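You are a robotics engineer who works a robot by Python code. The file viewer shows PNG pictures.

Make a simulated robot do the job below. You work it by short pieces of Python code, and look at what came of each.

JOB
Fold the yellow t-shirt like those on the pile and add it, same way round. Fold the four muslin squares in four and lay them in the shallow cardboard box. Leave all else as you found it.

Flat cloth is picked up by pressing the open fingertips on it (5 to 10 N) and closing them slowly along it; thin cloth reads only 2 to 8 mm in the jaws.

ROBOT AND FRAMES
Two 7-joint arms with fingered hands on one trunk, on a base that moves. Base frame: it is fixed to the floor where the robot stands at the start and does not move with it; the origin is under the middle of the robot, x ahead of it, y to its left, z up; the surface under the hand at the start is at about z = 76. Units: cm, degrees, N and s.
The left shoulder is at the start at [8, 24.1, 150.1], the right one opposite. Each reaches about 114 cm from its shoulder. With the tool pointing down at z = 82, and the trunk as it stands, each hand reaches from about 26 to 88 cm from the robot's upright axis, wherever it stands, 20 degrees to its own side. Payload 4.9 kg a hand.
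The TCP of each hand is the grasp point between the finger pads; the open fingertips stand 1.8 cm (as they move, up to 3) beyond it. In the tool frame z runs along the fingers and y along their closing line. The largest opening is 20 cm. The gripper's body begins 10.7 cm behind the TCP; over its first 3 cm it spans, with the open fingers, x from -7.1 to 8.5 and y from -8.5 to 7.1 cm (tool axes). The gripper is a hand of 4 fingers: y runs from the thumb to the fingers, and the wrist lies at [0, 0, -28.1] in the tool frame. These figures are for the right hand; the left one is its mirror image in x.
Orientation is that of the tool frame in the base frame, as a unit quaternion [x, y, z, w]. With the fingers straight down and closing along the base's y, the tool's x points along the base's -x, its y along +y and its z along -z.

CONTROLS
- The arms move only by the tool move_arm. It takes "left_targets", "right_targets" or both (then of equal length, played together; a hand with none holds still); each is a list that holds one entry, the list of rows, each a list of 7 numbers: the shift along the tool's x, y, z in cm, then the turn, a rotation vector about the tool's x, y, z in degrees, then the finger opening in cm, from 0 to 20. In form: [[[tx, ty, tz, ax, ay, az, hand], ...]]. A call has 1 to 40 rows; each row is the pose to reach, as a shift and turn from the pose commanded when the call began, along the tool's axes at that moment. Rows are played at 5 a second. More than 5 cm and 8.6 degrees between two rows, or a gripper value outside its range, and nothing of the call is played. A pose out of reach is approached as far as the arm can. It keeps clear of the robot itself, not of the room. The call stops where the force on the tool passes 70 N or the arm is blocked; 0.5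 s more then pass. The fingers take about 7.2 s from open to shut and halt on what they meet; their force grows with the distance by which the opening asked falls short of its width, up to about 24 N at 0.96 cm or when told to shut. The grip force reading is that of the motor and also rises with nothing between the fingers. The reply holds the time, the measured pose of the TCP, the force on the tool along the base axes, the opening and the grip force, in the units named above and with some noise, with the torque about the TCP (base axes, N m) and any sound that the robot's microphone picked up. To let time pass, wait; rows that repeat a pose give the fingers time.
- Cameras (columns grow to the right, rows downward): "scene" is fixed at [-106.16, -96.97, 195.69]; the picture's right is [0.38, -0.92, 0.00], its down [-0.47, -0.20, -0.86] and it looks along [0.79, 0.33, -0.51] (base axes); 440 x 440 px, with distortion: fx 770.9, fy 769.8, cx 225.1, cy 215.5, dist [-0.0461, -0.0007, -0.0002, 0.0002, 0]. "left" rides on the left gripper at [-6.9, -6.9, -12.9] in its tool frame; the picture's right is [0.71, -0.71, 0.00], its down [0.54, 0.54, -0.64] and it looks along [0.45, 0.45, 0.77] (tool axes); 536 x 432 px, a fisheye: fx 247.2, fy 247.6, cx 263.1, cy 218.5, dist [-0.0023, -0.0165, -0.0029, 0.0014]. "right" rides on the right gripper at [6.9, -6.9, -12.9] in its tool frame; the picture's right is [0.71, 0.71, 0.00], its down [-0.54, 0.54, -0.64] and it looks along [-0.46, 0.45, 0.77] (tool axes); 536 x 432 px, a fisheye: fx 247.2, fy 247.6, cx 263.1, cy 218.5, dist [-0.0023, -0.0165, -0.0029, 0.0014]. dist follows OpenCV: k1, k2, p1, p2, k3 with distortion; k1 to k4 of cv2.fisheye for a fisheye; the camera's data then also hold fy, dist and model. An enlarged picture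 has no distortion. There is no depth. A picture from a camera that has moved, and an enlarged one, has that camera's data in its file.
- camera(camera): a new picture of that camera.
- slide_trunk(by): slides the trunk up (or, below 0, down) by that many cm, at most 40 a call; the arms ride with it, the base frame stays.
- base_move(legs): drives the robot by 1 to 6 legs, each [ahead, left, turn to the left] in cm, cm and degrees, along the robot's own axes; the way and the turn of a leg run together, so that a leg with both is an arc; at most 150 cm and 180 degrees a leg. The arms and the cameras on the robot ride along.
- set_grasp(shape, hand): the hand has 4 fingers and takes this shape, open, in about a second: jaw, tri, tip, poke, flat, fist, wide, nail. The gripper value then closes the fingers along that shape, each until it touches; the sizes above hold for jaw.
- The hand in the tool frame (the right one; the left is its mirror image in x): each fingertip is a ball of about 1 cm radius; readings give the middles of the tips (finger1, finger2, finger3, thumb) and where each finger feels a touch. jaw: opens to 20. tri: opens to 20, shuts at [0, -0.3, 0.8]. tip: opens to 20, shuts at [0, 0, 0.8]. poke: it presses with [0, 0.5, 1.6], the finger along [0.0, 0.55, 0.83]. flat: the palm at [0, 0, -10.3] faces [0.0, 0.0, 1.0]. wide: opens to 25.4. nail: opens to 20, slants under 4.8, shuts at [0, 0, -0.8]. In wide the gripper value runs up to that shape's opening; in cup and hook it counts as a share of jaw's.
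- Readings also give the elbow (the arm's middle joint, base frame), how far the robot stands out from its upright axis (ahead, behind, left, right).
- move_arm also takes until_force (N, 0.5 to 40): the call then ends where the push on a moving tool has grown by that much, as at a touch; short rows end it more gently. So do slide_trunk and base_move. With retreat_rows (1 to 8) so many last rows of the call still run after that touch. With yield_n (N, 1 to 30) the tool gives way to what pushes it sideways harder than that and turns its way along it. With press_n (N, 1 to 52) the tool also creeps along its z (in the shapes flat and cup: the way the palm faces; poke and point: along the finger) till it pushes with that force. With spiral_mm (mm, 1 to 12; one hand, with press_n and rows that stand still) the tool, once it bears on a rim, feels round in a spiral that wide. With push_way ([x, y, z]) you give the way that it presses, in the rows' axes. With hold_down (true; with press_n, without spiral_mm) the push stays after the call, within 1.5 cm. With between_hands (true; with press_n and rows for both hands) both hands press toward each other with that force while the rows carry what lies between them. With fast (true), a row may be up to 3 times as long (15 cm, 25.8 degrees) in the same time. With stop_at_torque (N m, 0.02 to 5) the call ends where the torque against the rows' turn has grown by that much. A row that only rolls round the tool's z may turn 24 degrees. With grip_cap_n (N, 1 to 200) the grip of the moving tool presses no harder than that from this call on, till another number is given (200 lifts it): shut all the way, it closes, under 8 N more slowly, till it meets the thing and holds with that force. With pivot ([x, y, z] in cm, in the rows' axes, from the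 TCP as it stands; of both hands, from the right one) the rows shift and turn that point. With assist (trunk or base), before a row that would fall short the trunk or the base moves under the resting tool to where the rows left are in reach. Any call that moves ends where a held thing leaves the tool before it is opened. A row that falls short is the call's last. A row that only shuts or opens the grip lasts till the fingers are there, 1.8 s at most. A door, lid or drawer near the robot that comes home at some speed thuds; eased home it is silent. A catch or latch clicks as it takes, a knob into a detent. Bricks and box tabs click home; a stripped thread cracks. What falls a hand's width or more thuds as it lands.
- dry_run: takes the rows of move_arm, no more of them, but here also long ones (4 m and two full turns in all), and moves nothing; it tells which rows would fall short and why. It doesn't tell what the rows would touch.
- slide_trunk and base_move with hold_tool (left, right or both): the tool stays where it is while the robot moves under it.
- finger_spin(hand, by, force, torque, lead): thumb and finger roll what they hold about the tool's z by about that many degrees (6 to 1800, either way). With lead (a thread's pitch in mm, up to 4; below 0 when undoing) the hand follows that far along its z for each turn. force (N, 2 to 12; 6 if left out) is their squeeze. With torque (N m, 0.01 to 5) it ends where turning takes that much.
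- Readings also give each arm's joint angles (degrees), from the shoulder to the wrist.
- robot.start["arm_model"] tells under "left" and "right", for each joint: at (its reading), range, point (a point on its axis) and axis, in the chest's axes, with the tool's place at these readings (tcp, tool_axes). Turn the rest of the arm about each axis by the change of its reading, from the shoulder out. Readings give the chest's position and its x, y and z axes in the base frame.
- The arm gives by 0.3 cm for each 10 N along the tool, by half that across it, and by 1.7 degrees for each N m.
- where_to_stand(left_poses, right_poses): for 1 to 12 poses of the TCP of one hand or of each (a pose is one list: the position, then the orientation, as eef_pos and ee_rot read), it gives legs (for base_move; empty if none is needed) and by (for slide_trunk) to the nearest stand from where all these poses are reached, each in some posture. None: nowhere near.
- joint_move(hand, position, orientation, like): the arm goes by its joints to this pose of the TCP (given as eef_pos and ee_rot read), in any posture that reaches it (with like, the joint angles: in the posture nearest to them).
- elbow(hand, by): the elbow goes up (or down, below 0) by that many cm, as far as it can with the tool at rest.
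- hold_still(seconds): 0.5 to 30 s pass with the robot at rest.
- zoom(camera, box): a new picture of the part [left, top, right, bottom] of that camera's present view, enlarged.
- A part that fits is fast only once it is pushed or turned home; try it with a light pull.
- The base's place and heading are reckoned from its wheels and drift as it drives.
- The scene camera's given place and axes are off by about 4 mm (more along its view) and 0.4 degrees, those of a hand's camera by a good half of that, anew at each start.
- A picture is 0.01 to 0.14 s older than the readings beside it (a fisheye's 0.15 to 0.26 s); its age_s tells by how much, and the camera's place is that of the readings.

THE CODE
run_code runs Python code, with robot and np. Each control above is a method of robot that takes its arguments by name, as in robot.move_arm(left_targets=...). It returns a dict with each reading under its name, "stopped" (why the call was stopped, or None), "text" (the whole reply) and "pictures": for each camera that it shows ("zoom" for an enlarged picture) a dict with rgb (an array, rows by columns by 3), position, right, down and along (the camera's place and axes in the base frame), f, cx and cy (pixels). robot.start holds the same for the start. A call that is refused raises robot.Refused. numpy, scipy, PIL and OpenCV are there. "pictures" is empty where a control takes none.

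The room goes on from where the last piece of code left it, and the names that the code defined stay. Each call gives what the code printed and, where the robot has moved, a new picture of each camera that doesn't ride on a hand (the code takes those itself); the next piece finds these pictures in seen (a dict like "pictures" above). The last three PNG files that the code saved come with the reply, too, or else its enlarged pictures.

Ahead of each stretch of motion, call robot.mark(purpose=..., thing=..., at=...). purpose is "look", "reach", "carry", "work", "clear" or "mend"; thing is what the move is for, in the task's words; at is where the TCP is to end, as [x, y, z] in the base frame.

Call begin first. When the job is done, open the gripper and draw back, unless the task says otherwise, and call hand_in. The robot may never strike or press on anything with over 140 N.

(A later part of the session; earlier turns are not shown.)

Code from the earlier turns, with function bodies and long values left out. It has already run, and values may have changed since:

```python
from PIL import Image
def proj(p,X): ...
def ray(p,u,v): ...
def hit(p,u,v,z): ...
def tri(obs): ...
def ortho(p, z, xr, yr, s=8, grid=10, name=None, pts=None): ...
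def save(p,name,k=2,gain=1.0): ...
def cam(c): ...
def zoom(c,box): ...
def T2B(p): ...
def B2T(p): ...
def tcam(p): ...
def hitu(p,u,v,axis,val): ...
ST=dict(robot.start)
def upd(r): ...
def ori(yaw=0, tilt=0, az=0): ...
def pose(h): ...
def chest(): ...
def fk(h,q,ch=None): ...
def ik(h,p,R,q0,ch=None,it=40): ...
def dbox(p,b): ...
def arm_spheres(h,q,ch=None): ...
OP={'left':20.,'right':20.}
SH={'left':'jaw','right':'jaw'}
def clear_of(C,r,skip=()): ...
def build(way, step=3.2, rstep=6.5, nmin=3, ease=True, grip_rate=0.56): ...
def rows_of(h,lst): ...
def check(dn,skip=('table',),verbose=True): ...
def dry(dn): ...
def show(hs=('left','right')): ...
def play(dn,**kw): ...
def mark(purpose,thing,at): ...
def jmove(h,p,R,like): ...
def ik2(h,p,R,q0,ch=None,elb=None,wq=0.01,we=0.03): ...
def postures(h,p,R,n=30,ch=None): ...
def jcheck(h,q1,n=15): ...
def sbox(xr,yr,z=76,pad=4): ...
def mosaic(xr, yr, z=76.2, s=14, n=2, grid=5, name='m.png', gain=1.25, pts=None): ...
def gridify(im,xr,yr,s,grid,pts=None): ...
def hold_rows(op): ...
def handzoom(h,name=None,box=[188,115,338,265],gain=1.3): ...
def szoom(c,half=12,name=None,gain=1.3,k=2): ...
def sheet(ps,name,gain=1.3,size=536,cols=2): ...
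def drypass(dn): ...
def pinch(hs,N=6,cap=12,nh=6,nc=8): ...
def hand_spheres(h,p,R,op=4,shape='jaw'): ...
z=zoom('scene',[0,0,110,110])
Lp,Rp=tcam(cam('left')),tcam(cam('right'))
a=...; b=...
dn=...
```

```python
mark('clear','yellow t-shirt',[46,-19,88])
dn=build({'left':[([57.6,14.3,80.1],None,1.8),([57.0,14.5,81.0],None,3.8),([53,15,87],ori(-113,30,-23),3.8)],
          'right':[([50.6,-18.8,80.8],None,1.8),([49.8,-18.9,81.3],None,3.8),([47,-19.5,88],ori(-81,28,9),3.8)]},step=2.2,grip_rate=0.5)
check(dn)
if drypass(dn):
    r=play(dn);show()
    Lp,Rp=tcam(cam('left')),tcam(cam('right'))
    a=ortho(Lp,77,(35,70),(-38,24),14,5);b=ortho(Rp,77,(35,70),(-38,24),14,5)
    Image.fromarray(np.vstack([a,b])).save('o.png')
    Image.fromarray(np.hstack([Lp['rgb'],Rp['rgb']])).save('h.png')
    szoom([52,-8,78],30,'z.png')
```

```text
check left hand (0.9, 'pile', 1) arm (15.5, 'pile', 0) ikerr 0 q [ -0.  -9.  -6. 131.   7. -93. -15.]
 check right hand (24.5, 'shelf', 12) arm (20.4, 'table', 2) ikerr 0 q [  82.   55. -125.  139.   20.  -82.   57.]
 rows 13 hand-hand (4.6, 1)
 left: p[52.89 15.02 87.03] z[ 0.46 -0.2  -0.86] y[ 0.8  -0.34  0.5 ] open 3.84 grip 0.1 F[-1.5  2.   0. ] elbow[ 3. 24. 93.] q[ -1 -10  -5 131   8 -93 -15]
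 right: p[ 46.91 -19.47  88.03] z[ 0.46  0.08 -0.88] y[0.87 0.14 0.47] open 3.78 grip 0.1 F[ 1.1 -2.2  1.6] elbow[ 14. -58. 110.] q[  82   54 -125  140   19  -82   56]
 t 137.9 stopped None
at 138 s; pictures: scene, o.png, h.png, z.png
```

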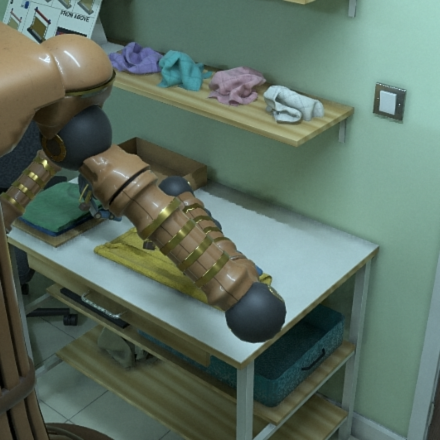

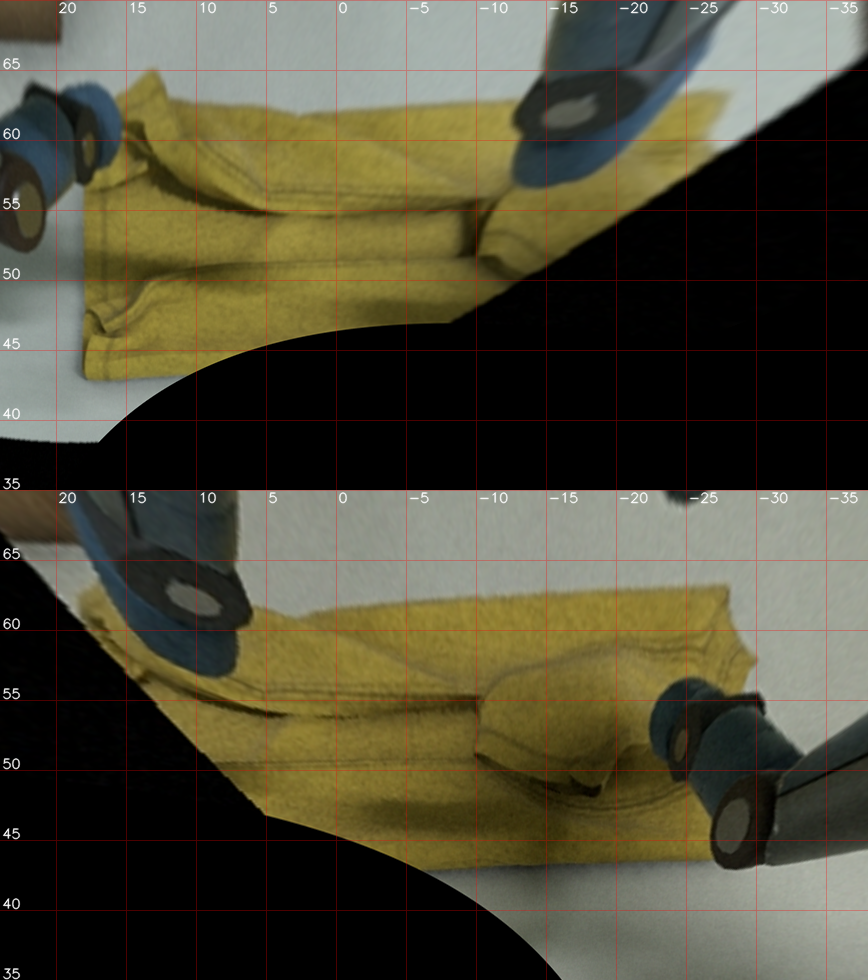

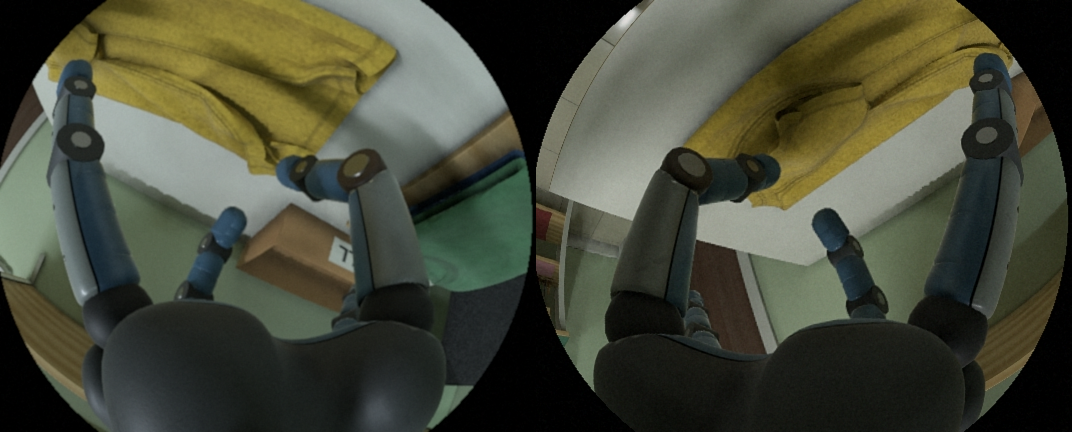

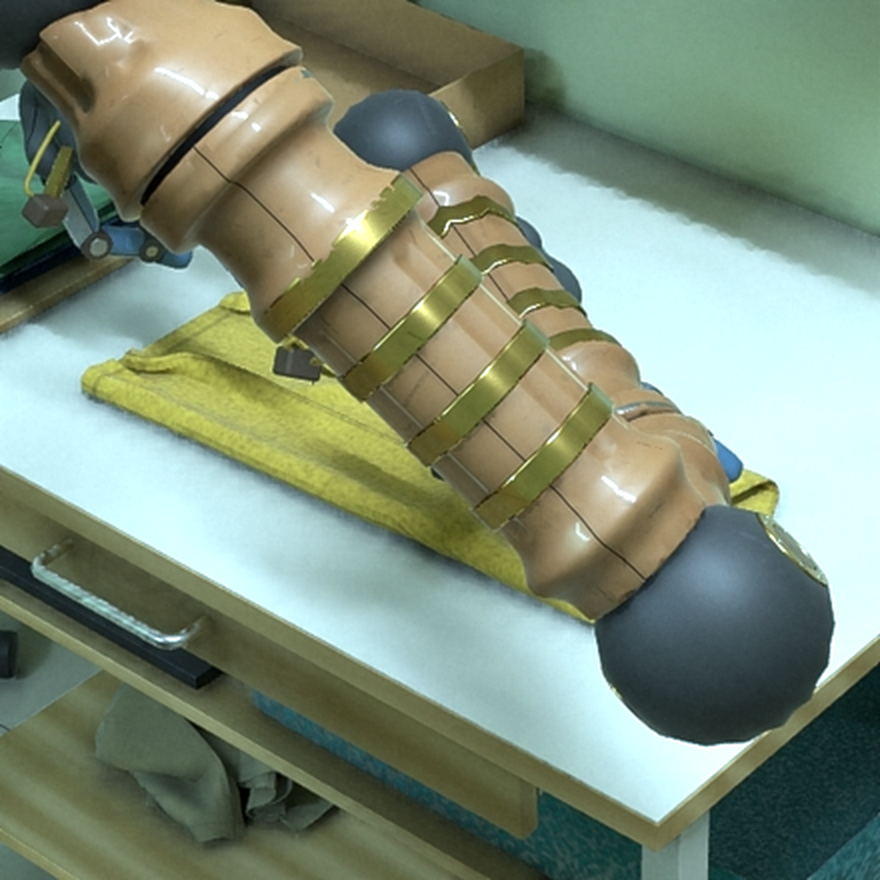

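```python
zl_=handzoom('left','l.png',[215,95,335,215],1.5)
zr_=handzoom('right','r.png',[150,40,370,260],1.3)
z3=handzoom('right','r2.png',[400,0,500,100],1.3)
```

```text
at 138 s; pictures: l.png, r.png, r2.png
```

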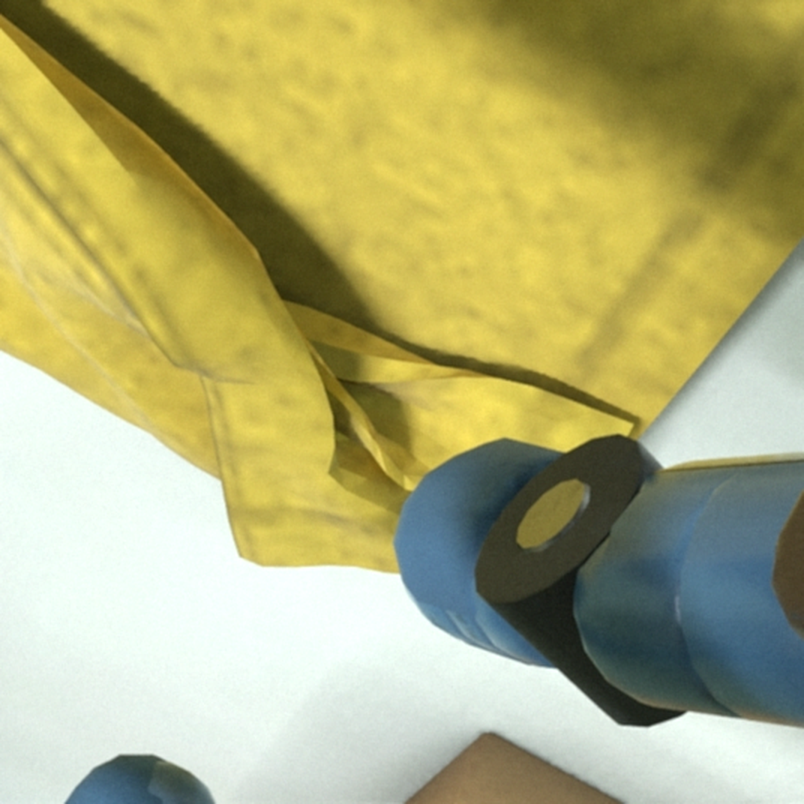

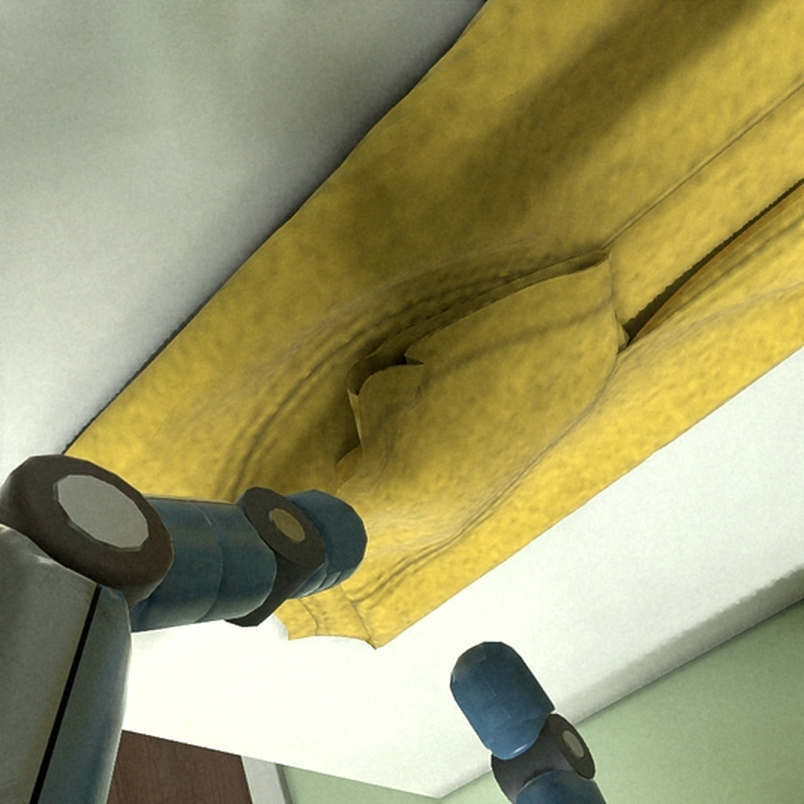

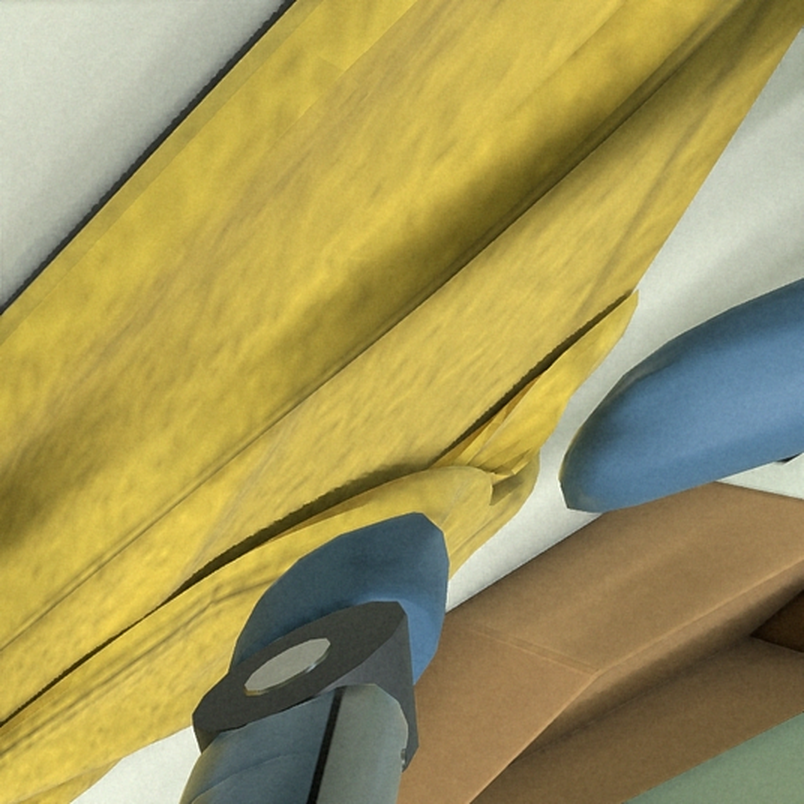

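```python
mark('reach','yellow t-shirt',[53,15,99])
r=upd(robot.slide_trunk(by=12));show();print(ST['chest position'])
zs_=szoom([60,13,78],8,'z.png')
Lp,Rp=tcam(cam('left')),tcam(cam('right'))
a=ortho(Lp,77,(35,70),(-38,24),14,5);b=ortho(Rp,77,(35,70),(-38,24),14,5)
Image.fromarray(np.vstack([a,b])).save('o.png')
raw=mosaic((35,72),(-38,24),77,15,2)
```

```text
left: p[52.95 15.02 98.94] z[ 0.46 -0.2  -0.87] y[ 0.8  -0.34  0.5 ] open 3.84 grip 0.1 F[-1.6  1.   0.8] elbow[  3.  24. 105.] q[  0 -10  -5 131   8 -93 -15]
 right: p[ 46.98 -19.49  99.99] z[ 0.46  0.08 -0.88] y[0.87 0.14 0.47] open 3.78 grip 0.2 F[ 1.6 -2.1  2.1] elbow[ 14. -58. 122.] q[  82   55 -125  140   19  -82   57]
 t 139.9 stopped None
[-1.6, 0.54, 149.85]
at 140 s; pictures: scene, z.png, o.png, m.png
```

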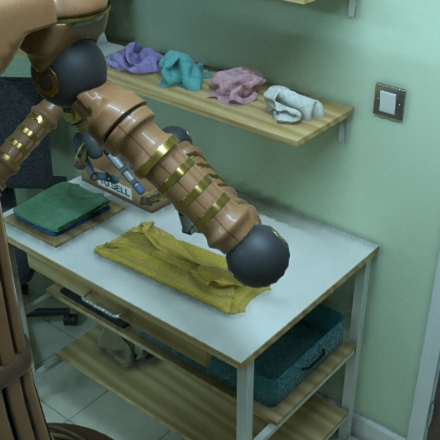

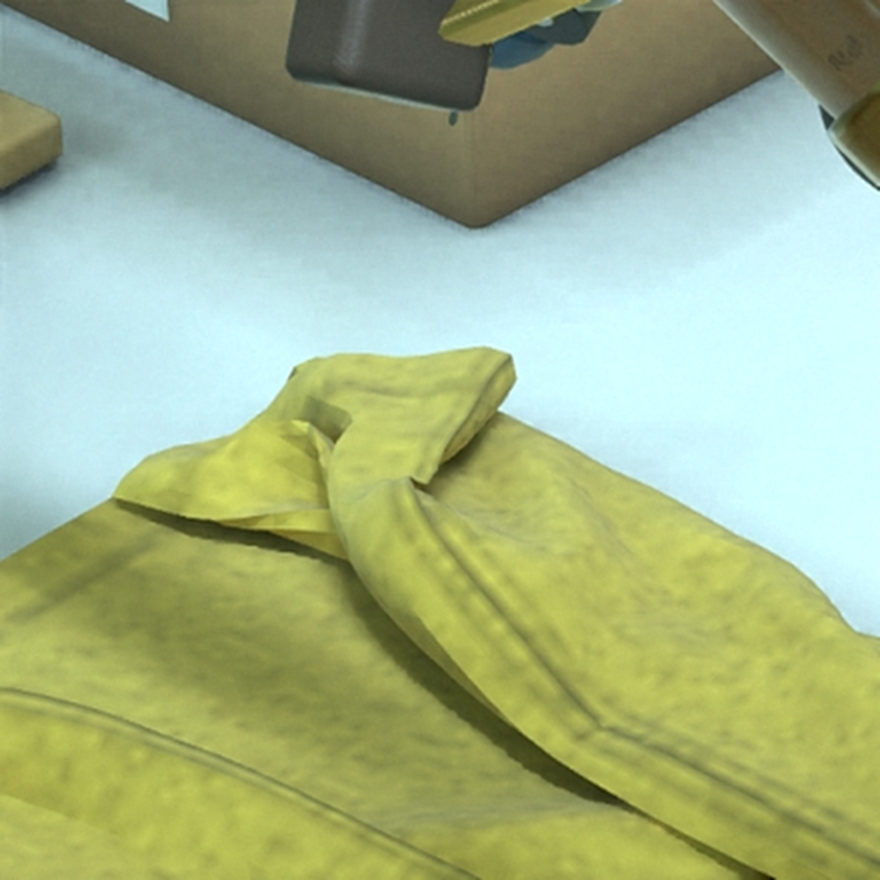

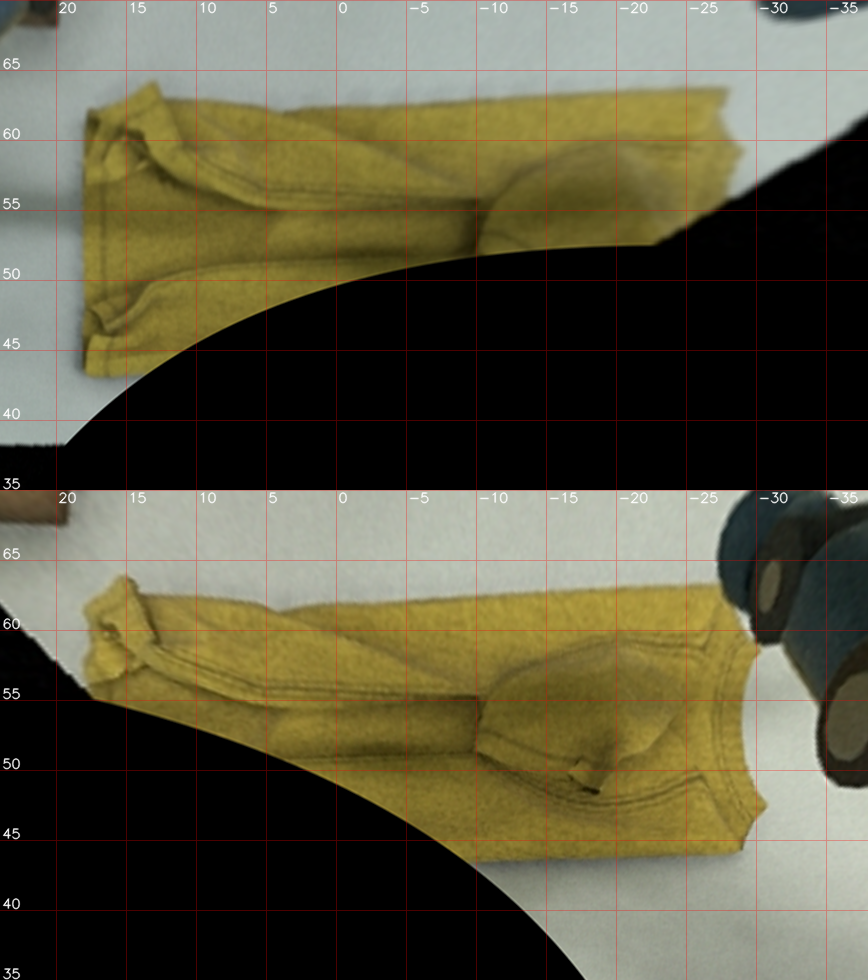

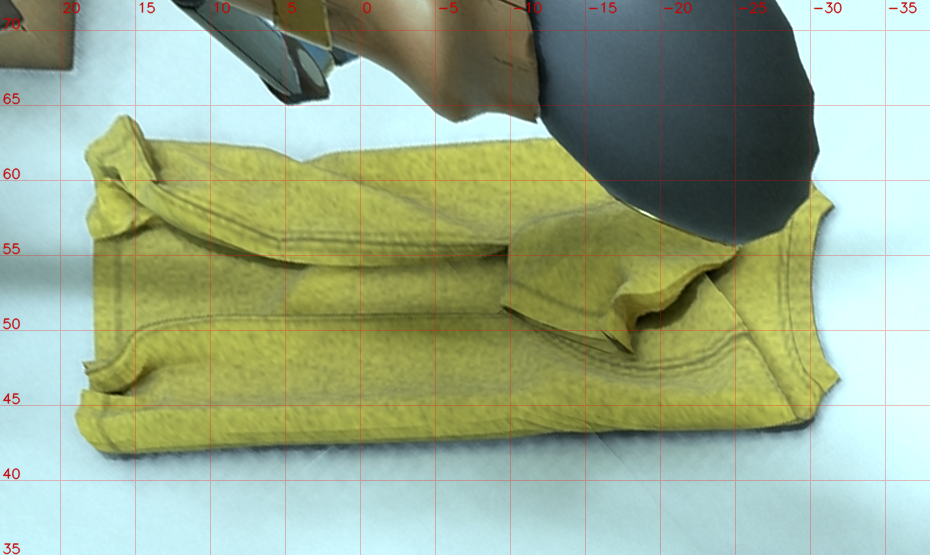

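```python
def plan_fold(tl_end=35,tr_end=20):
    L=[([49,15.2,90],ori(-125,20,0),11),([44,15.3,82],ori(-135,12,0),4.5),([43.4,15.3,78],ori(-135,8,0),4.5),
       ([43.6,11,84],ori(-135,15,0),0),([44,0,94],ori(-135,25,0),0),([44.4,-12,94],ori(-135,tl_end,0),0),([45.2,-26,81.5],ori(-135,tl_end,0),0)]
    R=[([54,-6,93],ori(-20,15,10),11),([60,14,83],ori(45,3,0),4.5),([60.5,15,78],ori(45),4.5),
       ([60.6,11,84],ori(45,5,0),0),([61,0,94],ori(45,10,20),0),([61.4,-12,94],ori(45,12,45),0),([62,-26,81.5],ori(45,tr_end,90),0)]
    return L,R
SH0=dict(SH);OP0=dict(OP);SH.update(left='jaw',right='jaw');OP.update(left=20.,right=20.)
L,R=plan_fold()
dn=build({'left':L,'right':R});check(dn)
print(robot.dry_run(left_targets=[rows_of('left',[(np.array(p,float),r_,o) for p,r_,o in L])],right_targets=[rows_of('right',[(np.array(p,float),r_,o) for p,r_,o in R])])['text'])
SH.update(SH0);OP.update(OP0)
```

```text
check left hand (8.9, 'pile', 29) arm (24.5, 'pile', 30) ikerr 0 q [-35.  16. -40.  79. -24. -82.  31.]
 check right hand (2.5, 'boxR', 29) arm (4.6, 'shelf', 51) ikerr 0 q [  53.   69. -122.   80.   93.  -45. -109.]
 rows 54 hand-hand (1.9, 21)
every row is in reach
left fingertips at the last pose, as now bent (base frame): [[24.3, -45.0, 76.7], [37.5, -40.2, 82.1], [46.1, -30.3, 87.9], [35.5, -35.4, 79.8]]
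right fingertips at the last pose, as now bent (base frame): [[39.5, -49.2, 79.2], [50.9, -39.6, 81.5], [64.7, -36.3, 86.3], [53.7, -44.5, 80.1]]
at 140 s; pictures: scene
```

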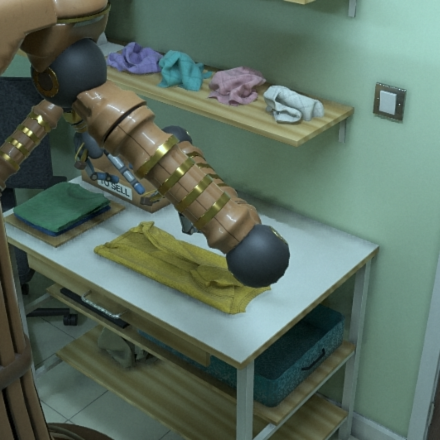

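```python
mark('reach','yellow t-shirt',[60.3,14.8,79])
for h in['left','right']:
    r=upd(robot.set_grasp(shape='jaw',hand=h));SH[h]='jaw';OP[h]=20.
L=[([47,15.2,93],ori(-122,22,-10),13),([43.6,15,86],ori(-133,14,0),7),([43.7,14.8,81.5],ori(-135,8,0),5.5)]
R=[([52,-12,96],ori(-35,18,10),13),([59,8,88],ori(30,0,0),7),([60.3,14.8,82],ori(45,8,180),5.5)]
dn=build({'left':L,'right':R});check(dn)
if drypass(dn):
    r=play(dn);show()
    Lp,Rp=tcam(cam('left')),tcam(cam('right'))
    a=ortho(Lp,77,(36,68),(4,24),24,2);b=ortho(Rp,77,(36,68),(4,24),24,2)
    Image.fromarray(np.hstack([a,b])).save('o.png')
    sheet([handzoom('left',box=[160,70,370,280]),handzoom('right',box=[160,70,370,280]),szoom([44,15,78],9),szoom([58,15,78],14)],'s.png')
```

```text
check left hand (10.0, 'pile', 28) arm (25.8, 'shelf', 28) ikerr 0 q [ -7. -13.  -7. 114.  -4. -93. -31.]
 check right hand (2.0, 'shelf', 28) arm (2.2, 'shelf', 28) ikerr 0 q [  -5.   64. -105.   53.   84.  -67.  -74.]
 rows 29 hand-hand (5.3, 22)
 left: p[43.77 14.82 81.42] z[ 0.14 -0.   -0.99] y[ 0.7  -0.71  0.1 ] open 5.49 grip 0.1 F[-1.   1.1  0.3] elbow[ -1.  25. 105.] q[ -8 -14  -7 115  -4 -93 -32]
 right: p[60.31 14.96 81.98] z[-0.14 -0.   -0.99] y[-0.7   0.71  0.1 ] open 5.52 grip 0.0 F[-0.4  0.7  1.3] elbow[ 45. -17. 129.] q[  -4   63 -104   55   82  -68  -73]
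 t 148.8 stopped None
at 149 s; pictures: scene, o.png, s.png
```

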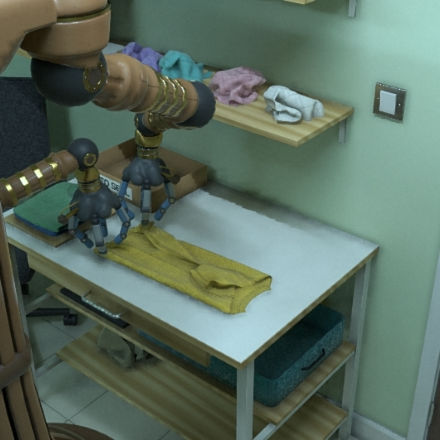

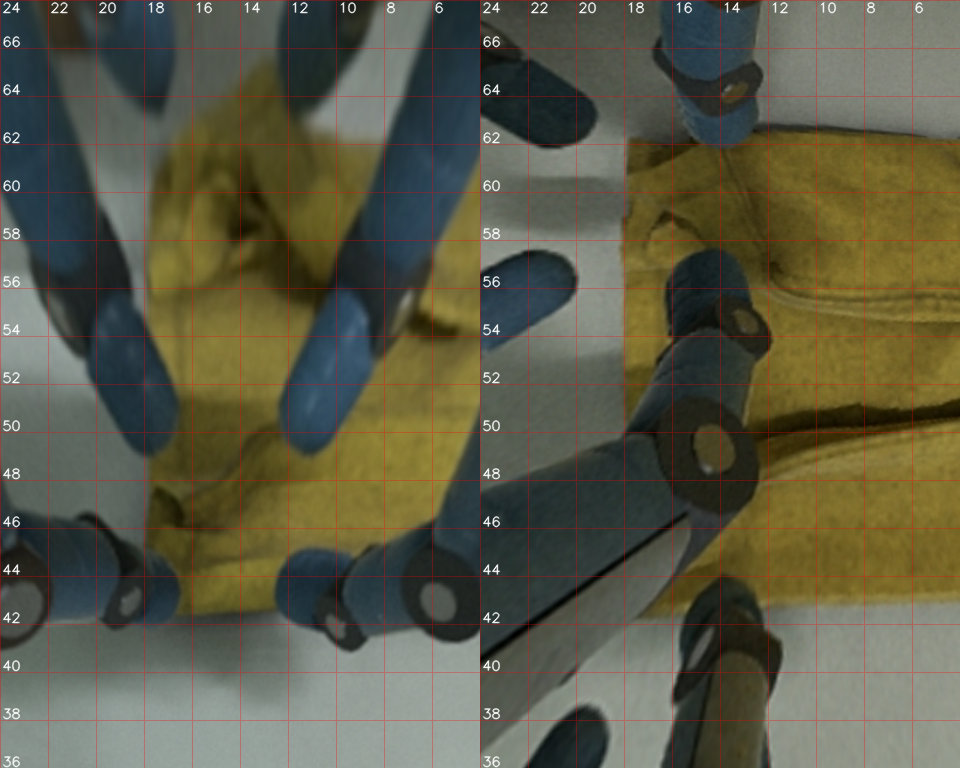

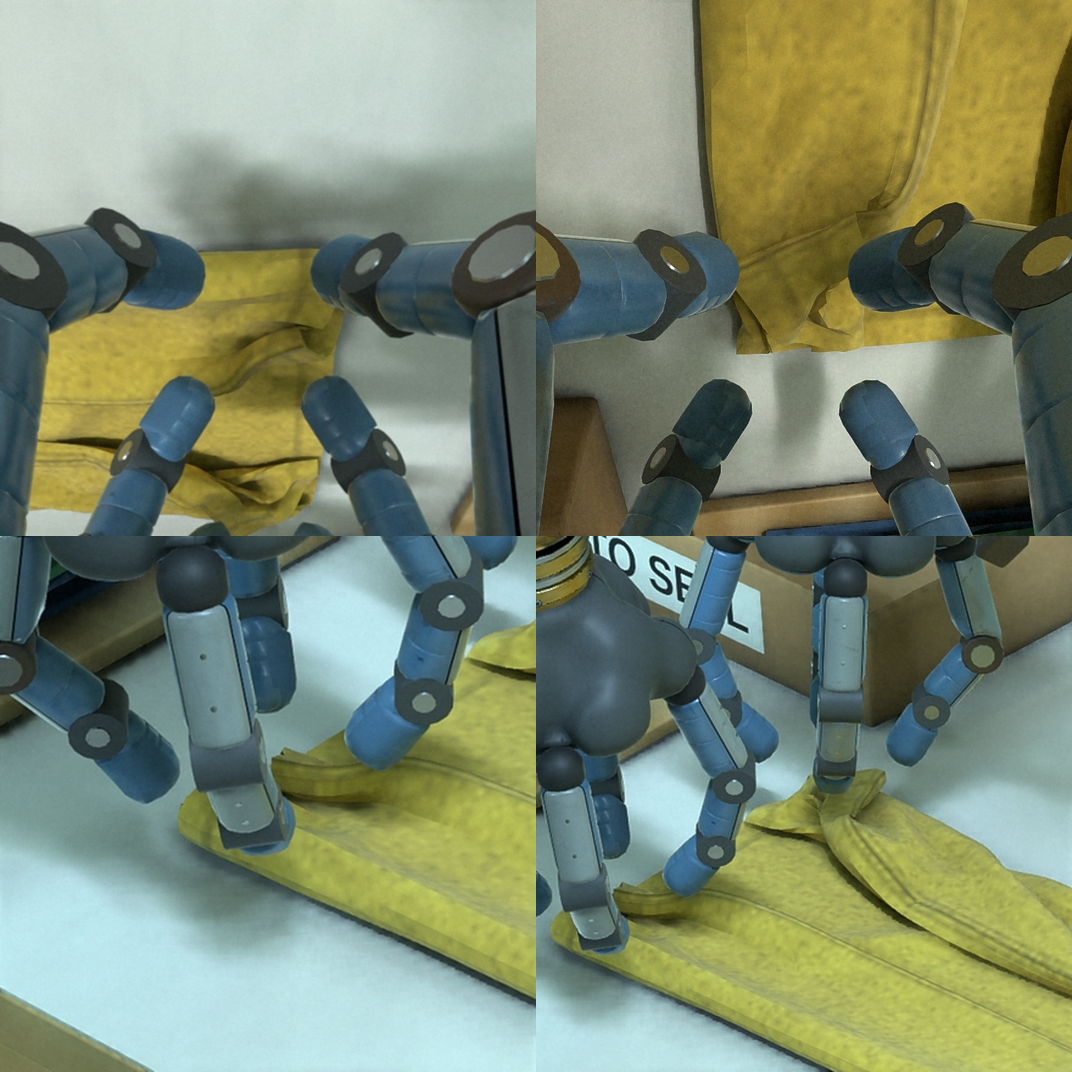

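```python
dn=build({'left':[([43.7,14.7,78.5],None,None)],'right':[([60.8,14.7,78.7],None,None)]},step=1.5)
check(dn)
if drypass(dn):
    r=play(dn);show()
    if not r['stopped']:
        r=pinch(['left','right'],8,200,5,11)
    sheet([handzoom('left'),handzoom('right'),szoom([44,15,78],8),szoom([60,15,78],8)],'s.png')
```

```text
check left hand (9.4, 'pile', 3) arm (25.0, 'pile', 4) ikerr 0 q [ -8. -14.  -7. 110.  -4. -89. -31.]
 check right hand (1.5, 'boxR', 3) arm (2.4, 'shelf', 0) ikerr 0 q [  -7.   61. -103.   46.   83.  -65.  -78.]
 rows 5 hand-hand (6.1, 0)
 left: p[43.68 14.68 78.52] z[ 0.14 -0.   -0.99] y[ 0.7  -0.71  0.1 ] open 5.49 grip 0.0 F[-0.7  0.6  1.9] elbow[ -1.  25. 105.] q[ -8 -14  -7 111  -4 -89 -31]
 right: p[60.82 14.59 78.71] z[-0.14  0.   -0.99] y[-0.7   0.71  0.1 ] open 5.55 grip 0.1 F[0.2 0.5 1.4] elbow[ 44. -15. 127.] q[  -7   61 -102   47   82  -66  -77]
 t 150.2 stopped None
 left: p[43.8  14.63 77.69] z[ 0.14 -0.   -0.99] y[ 0.7  -0.71  0.1 ] open 2.52 grip 24.2 F[-2.   0.9  5.7] elbow[ -1.  25. 105.] q[ -8 -14  -7 110  -4 -88 -31]
 right: p[60.71 14.61 77.71] z[-0.14  0.   -0.99] y[-0.7   0.71  0.1 ] open 2.7 grip 23.3 F[ 0.9 -0.8  8.3] elbow[ 43. -14. 126.] q[  -8   60 -102   45   82  -65  -78]
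 t 156.3 stopped None
  left [[-1.02, -0.31, 0.18], [-0.04, 1.41, 0.31], [1.37, 0.14, 0.35], [-0.03, -1.38, 0.3]] [-1.87, 2.15, 5.88]
  right [[1.33, 0.11, 0.14], [0.04, 1.37, 0.33], [-1.24, -0.14, 0.33], [-0.01, -1.52, 0.39]] [-0.4, -0.31, 6.27]
at 156 s; pictures: scene, s.png
```

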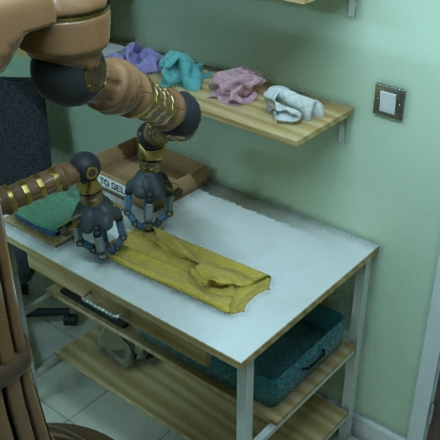

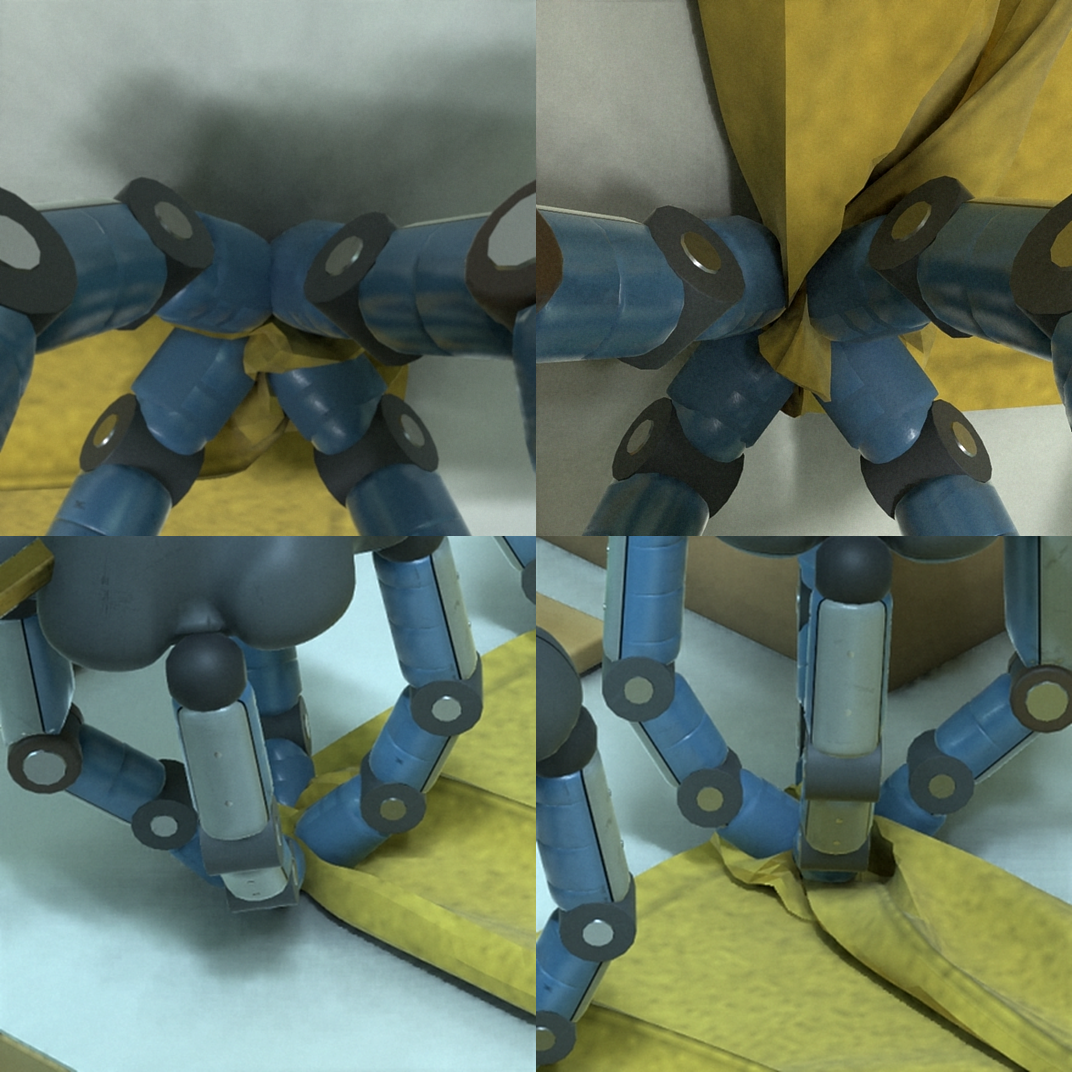

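```python
mark('work','yellow t-shirt',[62,-18,83])
def lean(yaw,du,dv):  # fingers lean by du toward +u and dv toward +v (degrees)
    return ori(yaw,np.hypot(du,dv),np.degrees(np.arctan2(dv,du)))
L=[([43.8,13.5,81.5],lean(-135,9,2),None),([44,7,87.3],lean(-135,12,8),None),([44.3,0,91.7],lean(-135,16,13),None),([44.6,-8,90.7],lean(-135,20,18),None),([44.9,-14,86.7],lean(-135,23,22),None),([45.1,-18,83.2],lean(-135,25,25),None)]
R=[([60.7,13.5,81.5],lean(45,-4,2),None),([61,7,87.3],lean(45,3,8),None),([61.3,0,91.7],lean(45,7,15),None),([61.6,-8,90.7],lean(45,6,22),None),([61.9,-14,86.7],lean(45,2,28),None),([62.1,-18,83.2],lean(45,0,32),None)]
dn=build({'left':L,'right':R},step=2.2);res,hh=check(dn)
print(dry(dn))
```

```text
check left hand (10.4, 'pile', 0) arm (25.3, 'pile', 0) ikerr 0 q [ -41.   23.  -33.   70.  -20. -105.   23.]
 check right hand (2.5, 'boxR', 0) arm (3.7, 'shelf', 1) ikerr 0 q [  54.   61. -114.   80.   97.  -48. -117.]
 rows 21 hand-hand (7.1, 5)
every row is in reach
left fingertips at the last pose, as now bent (base frame): [[37.5, -30.0, 82.3], [39.1, -31.1, 82.8], [39.5, -29.4, 83.5], [37.8, -28.6, 82.8]]
right fingertips at the last pose, as now bent (base frame): [[53.3, -35.0, 82.3], [53.7, -33.5, 83.1], [55.6, -34.1, 83.0], [55.3, -35.6, 82.0]]
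at 156 s; pictures: scene
```

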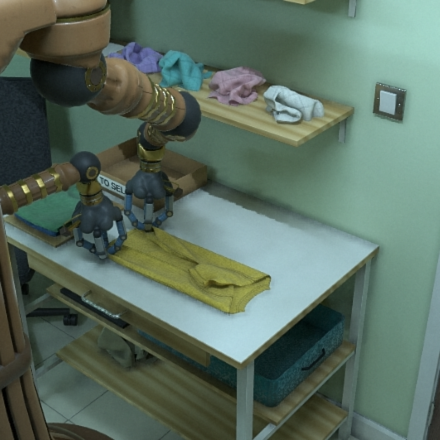

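```python
r=play(dn);show()
Lp,Rp=tcam(cam('left')),tcam(cam('right'))
a=ortho(Lp,77,(35,70),(-38,12),14,5);b=ortho(Rp,77,(35,70),(-38,12),14,5)
Image.fromarray(np.vstack([a,b])).save('o.png')
Image.fromarray(np.hstack([Lp['rgb'],Rp['rgb']])).save('h.png')
szoom([53,-15,78],22,'z.png')
```

```text
left: p[ 45.18 -17.99  83.01] z[ 0.41  0.41 -0.82] y[ 0.71 -0.71  0.  ] open 2.49 grip 24.3 F[-1.7  1.8  1.4] elbow[ 20.  10. 110.] q[ -40   22  -33   73  -21 -105   22]
 right: p[ 62.01 -17.95  82.91] z[ 0.    0.53 -0.85] y[-0.71  0.6   0.38] open 2.67 grip 24.2 F[1.3 1.6 1.6] elbow[ 31. -53. 127.] q[  55   61 -114   81   95  -48 -114]
 t 161.7 stopped None
at 162 s; pictures: scene, o.png, h.png, z.png
```

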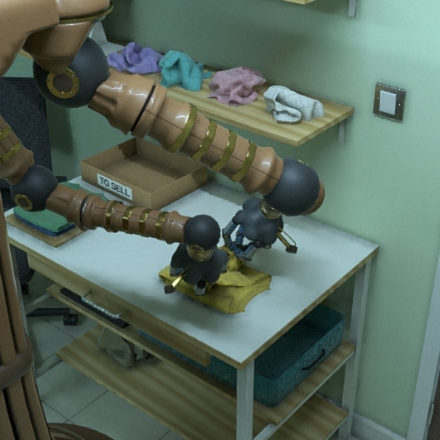

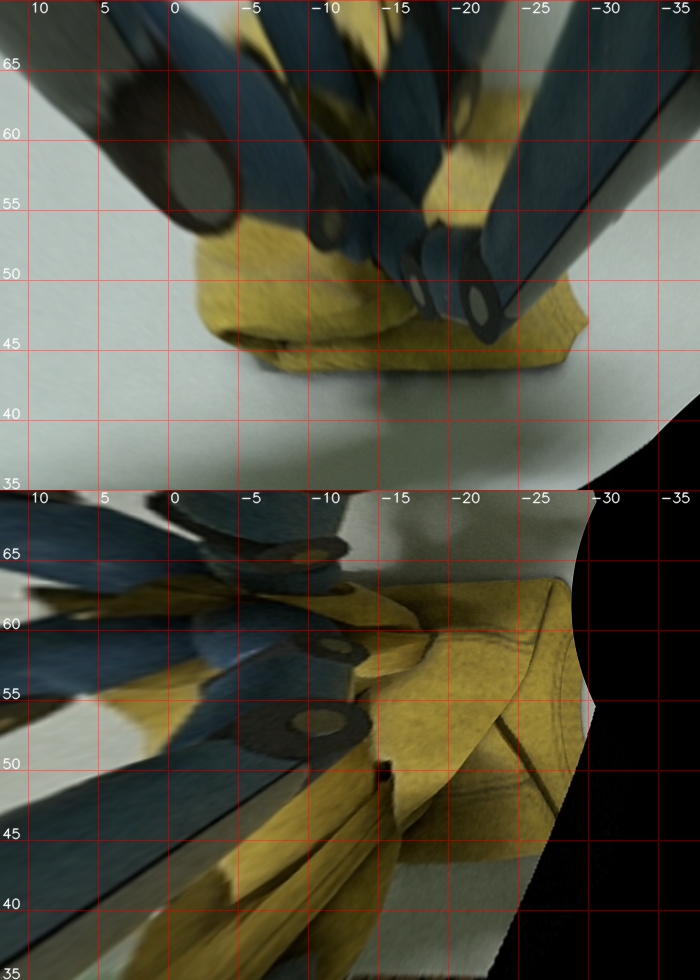

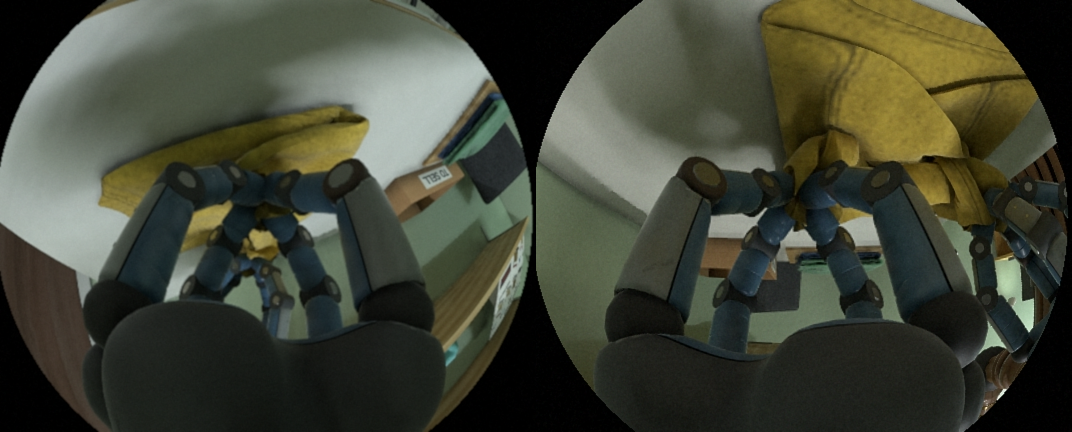

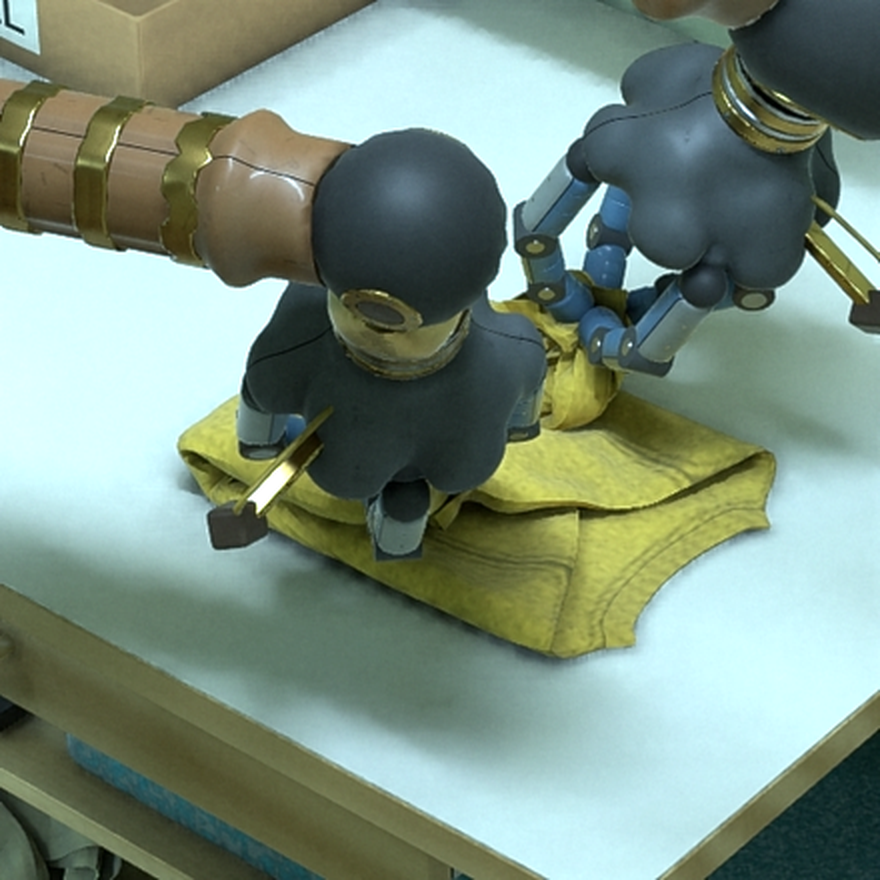

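```python
zs_=szoom([53,-15,78],22)
print('roll edge',tri([(zs_,178/2,445/2),(Lp,368,122)]))
print('collar near tip',hit(zs_,636/2,645/2,76.3).round(1),'far',hit(zs_,770/2,527/2,76.3).round(1),'near shoulder',hit(zs_,556/2,655/2,76.3).round(1))
handzoom('left','l.png',[230,70,400,240],1.5)
handzoom('right','r.png',[230,60,470,300],1.3)
```

```text
roll edge (array([44.4 , -5.25, 78.41]), [0.3, 0.3])
collar near tip [ 47.6 -31.3  76.3] far [ 59.2 -30.8  76.3] near shoulder [ 44.7 -28.8  76.3]
at 162 s; pictures: l.png, r.png
```

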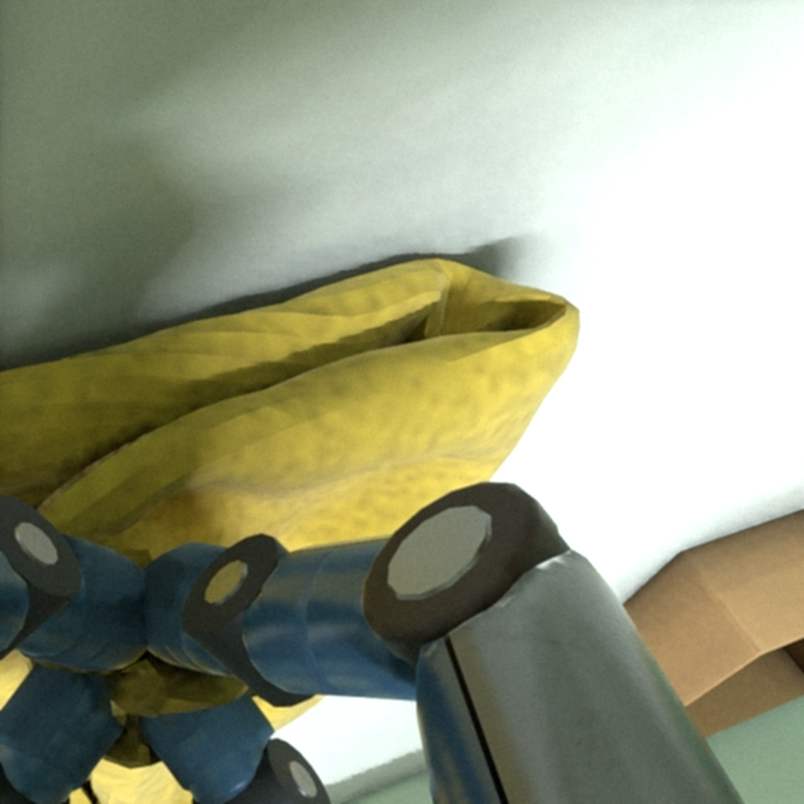

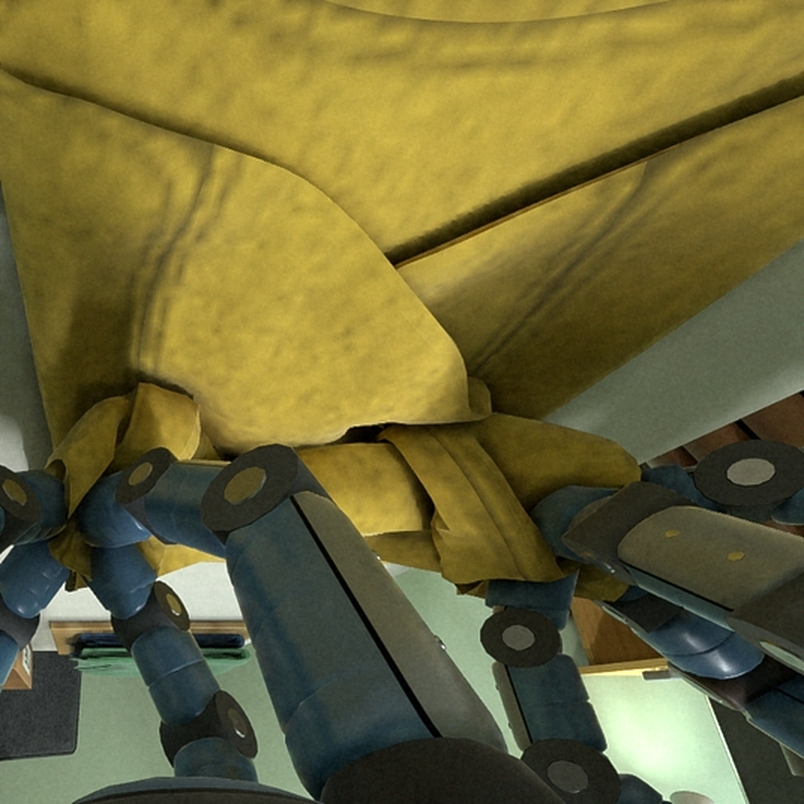

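```python
mark('work','yellow t-shirt',[62.4,-22.8,82])
for dv in [42,38,34,30,25]:
    dn=build({'left':[([45.0,-22.8,82.2],lean(-135,24,dv),None)],'right':[([62.4,-22.8,82.4],lean(45,0,46),None)]},step=1.5,rstep=4)
    if dry(dn).startswith('every'):break
print(dv);res,hh=check(dn,skip=())
if drypass(dn) and hh[0]>2:
    r=play(dn);show()
    Lp,Rp=tcam(cam('left')),tcam(cam('right'))
    Image.fromarray(np.hstack([Lp['rgb'],Rp['rgb']])).save('h.png')
    zs_=szoom([53,-15,78],22,'z.png')
```

```text
42
 check left hand (3.7, 'table', 6) arm (21.0, 'table', 6) ikerr 0.2 q [-63.  51. -29.  11. -10. -95.  32.]
 check right hand (4.7, 'table', 5) arm (6.7, 'shelf', 0) ikerr 0 q [  60.   53. -105.   67.  111.  -59. -142.]
 rows 7 hand-hand (7.1, 6)
 left: p[ 44.99 -22.95  82.09] z[ 0.37  0.65 -0.66] y[ 0.75 -0.63 -0.2 ] open 2.49 grip 24.1 F[-0.1  1.6  0.6] elbow[ 21.  -8. 122.] q[-61  47 -29  20 -11 -99  32]
 right: p[ 62.36 -22.88  82.34] z[-0.    0.72 -0.69] y[-0.71  0.49  0.51] open 2.64 grip 24.0 F[2.6 0.8 1.4] elbow[ 27. -52. 122.] q[  60   53 -106   68  111  -58 -141]
 t 164.1 stopped None
at 164 s; pictures: scene, h.png, z.png
```

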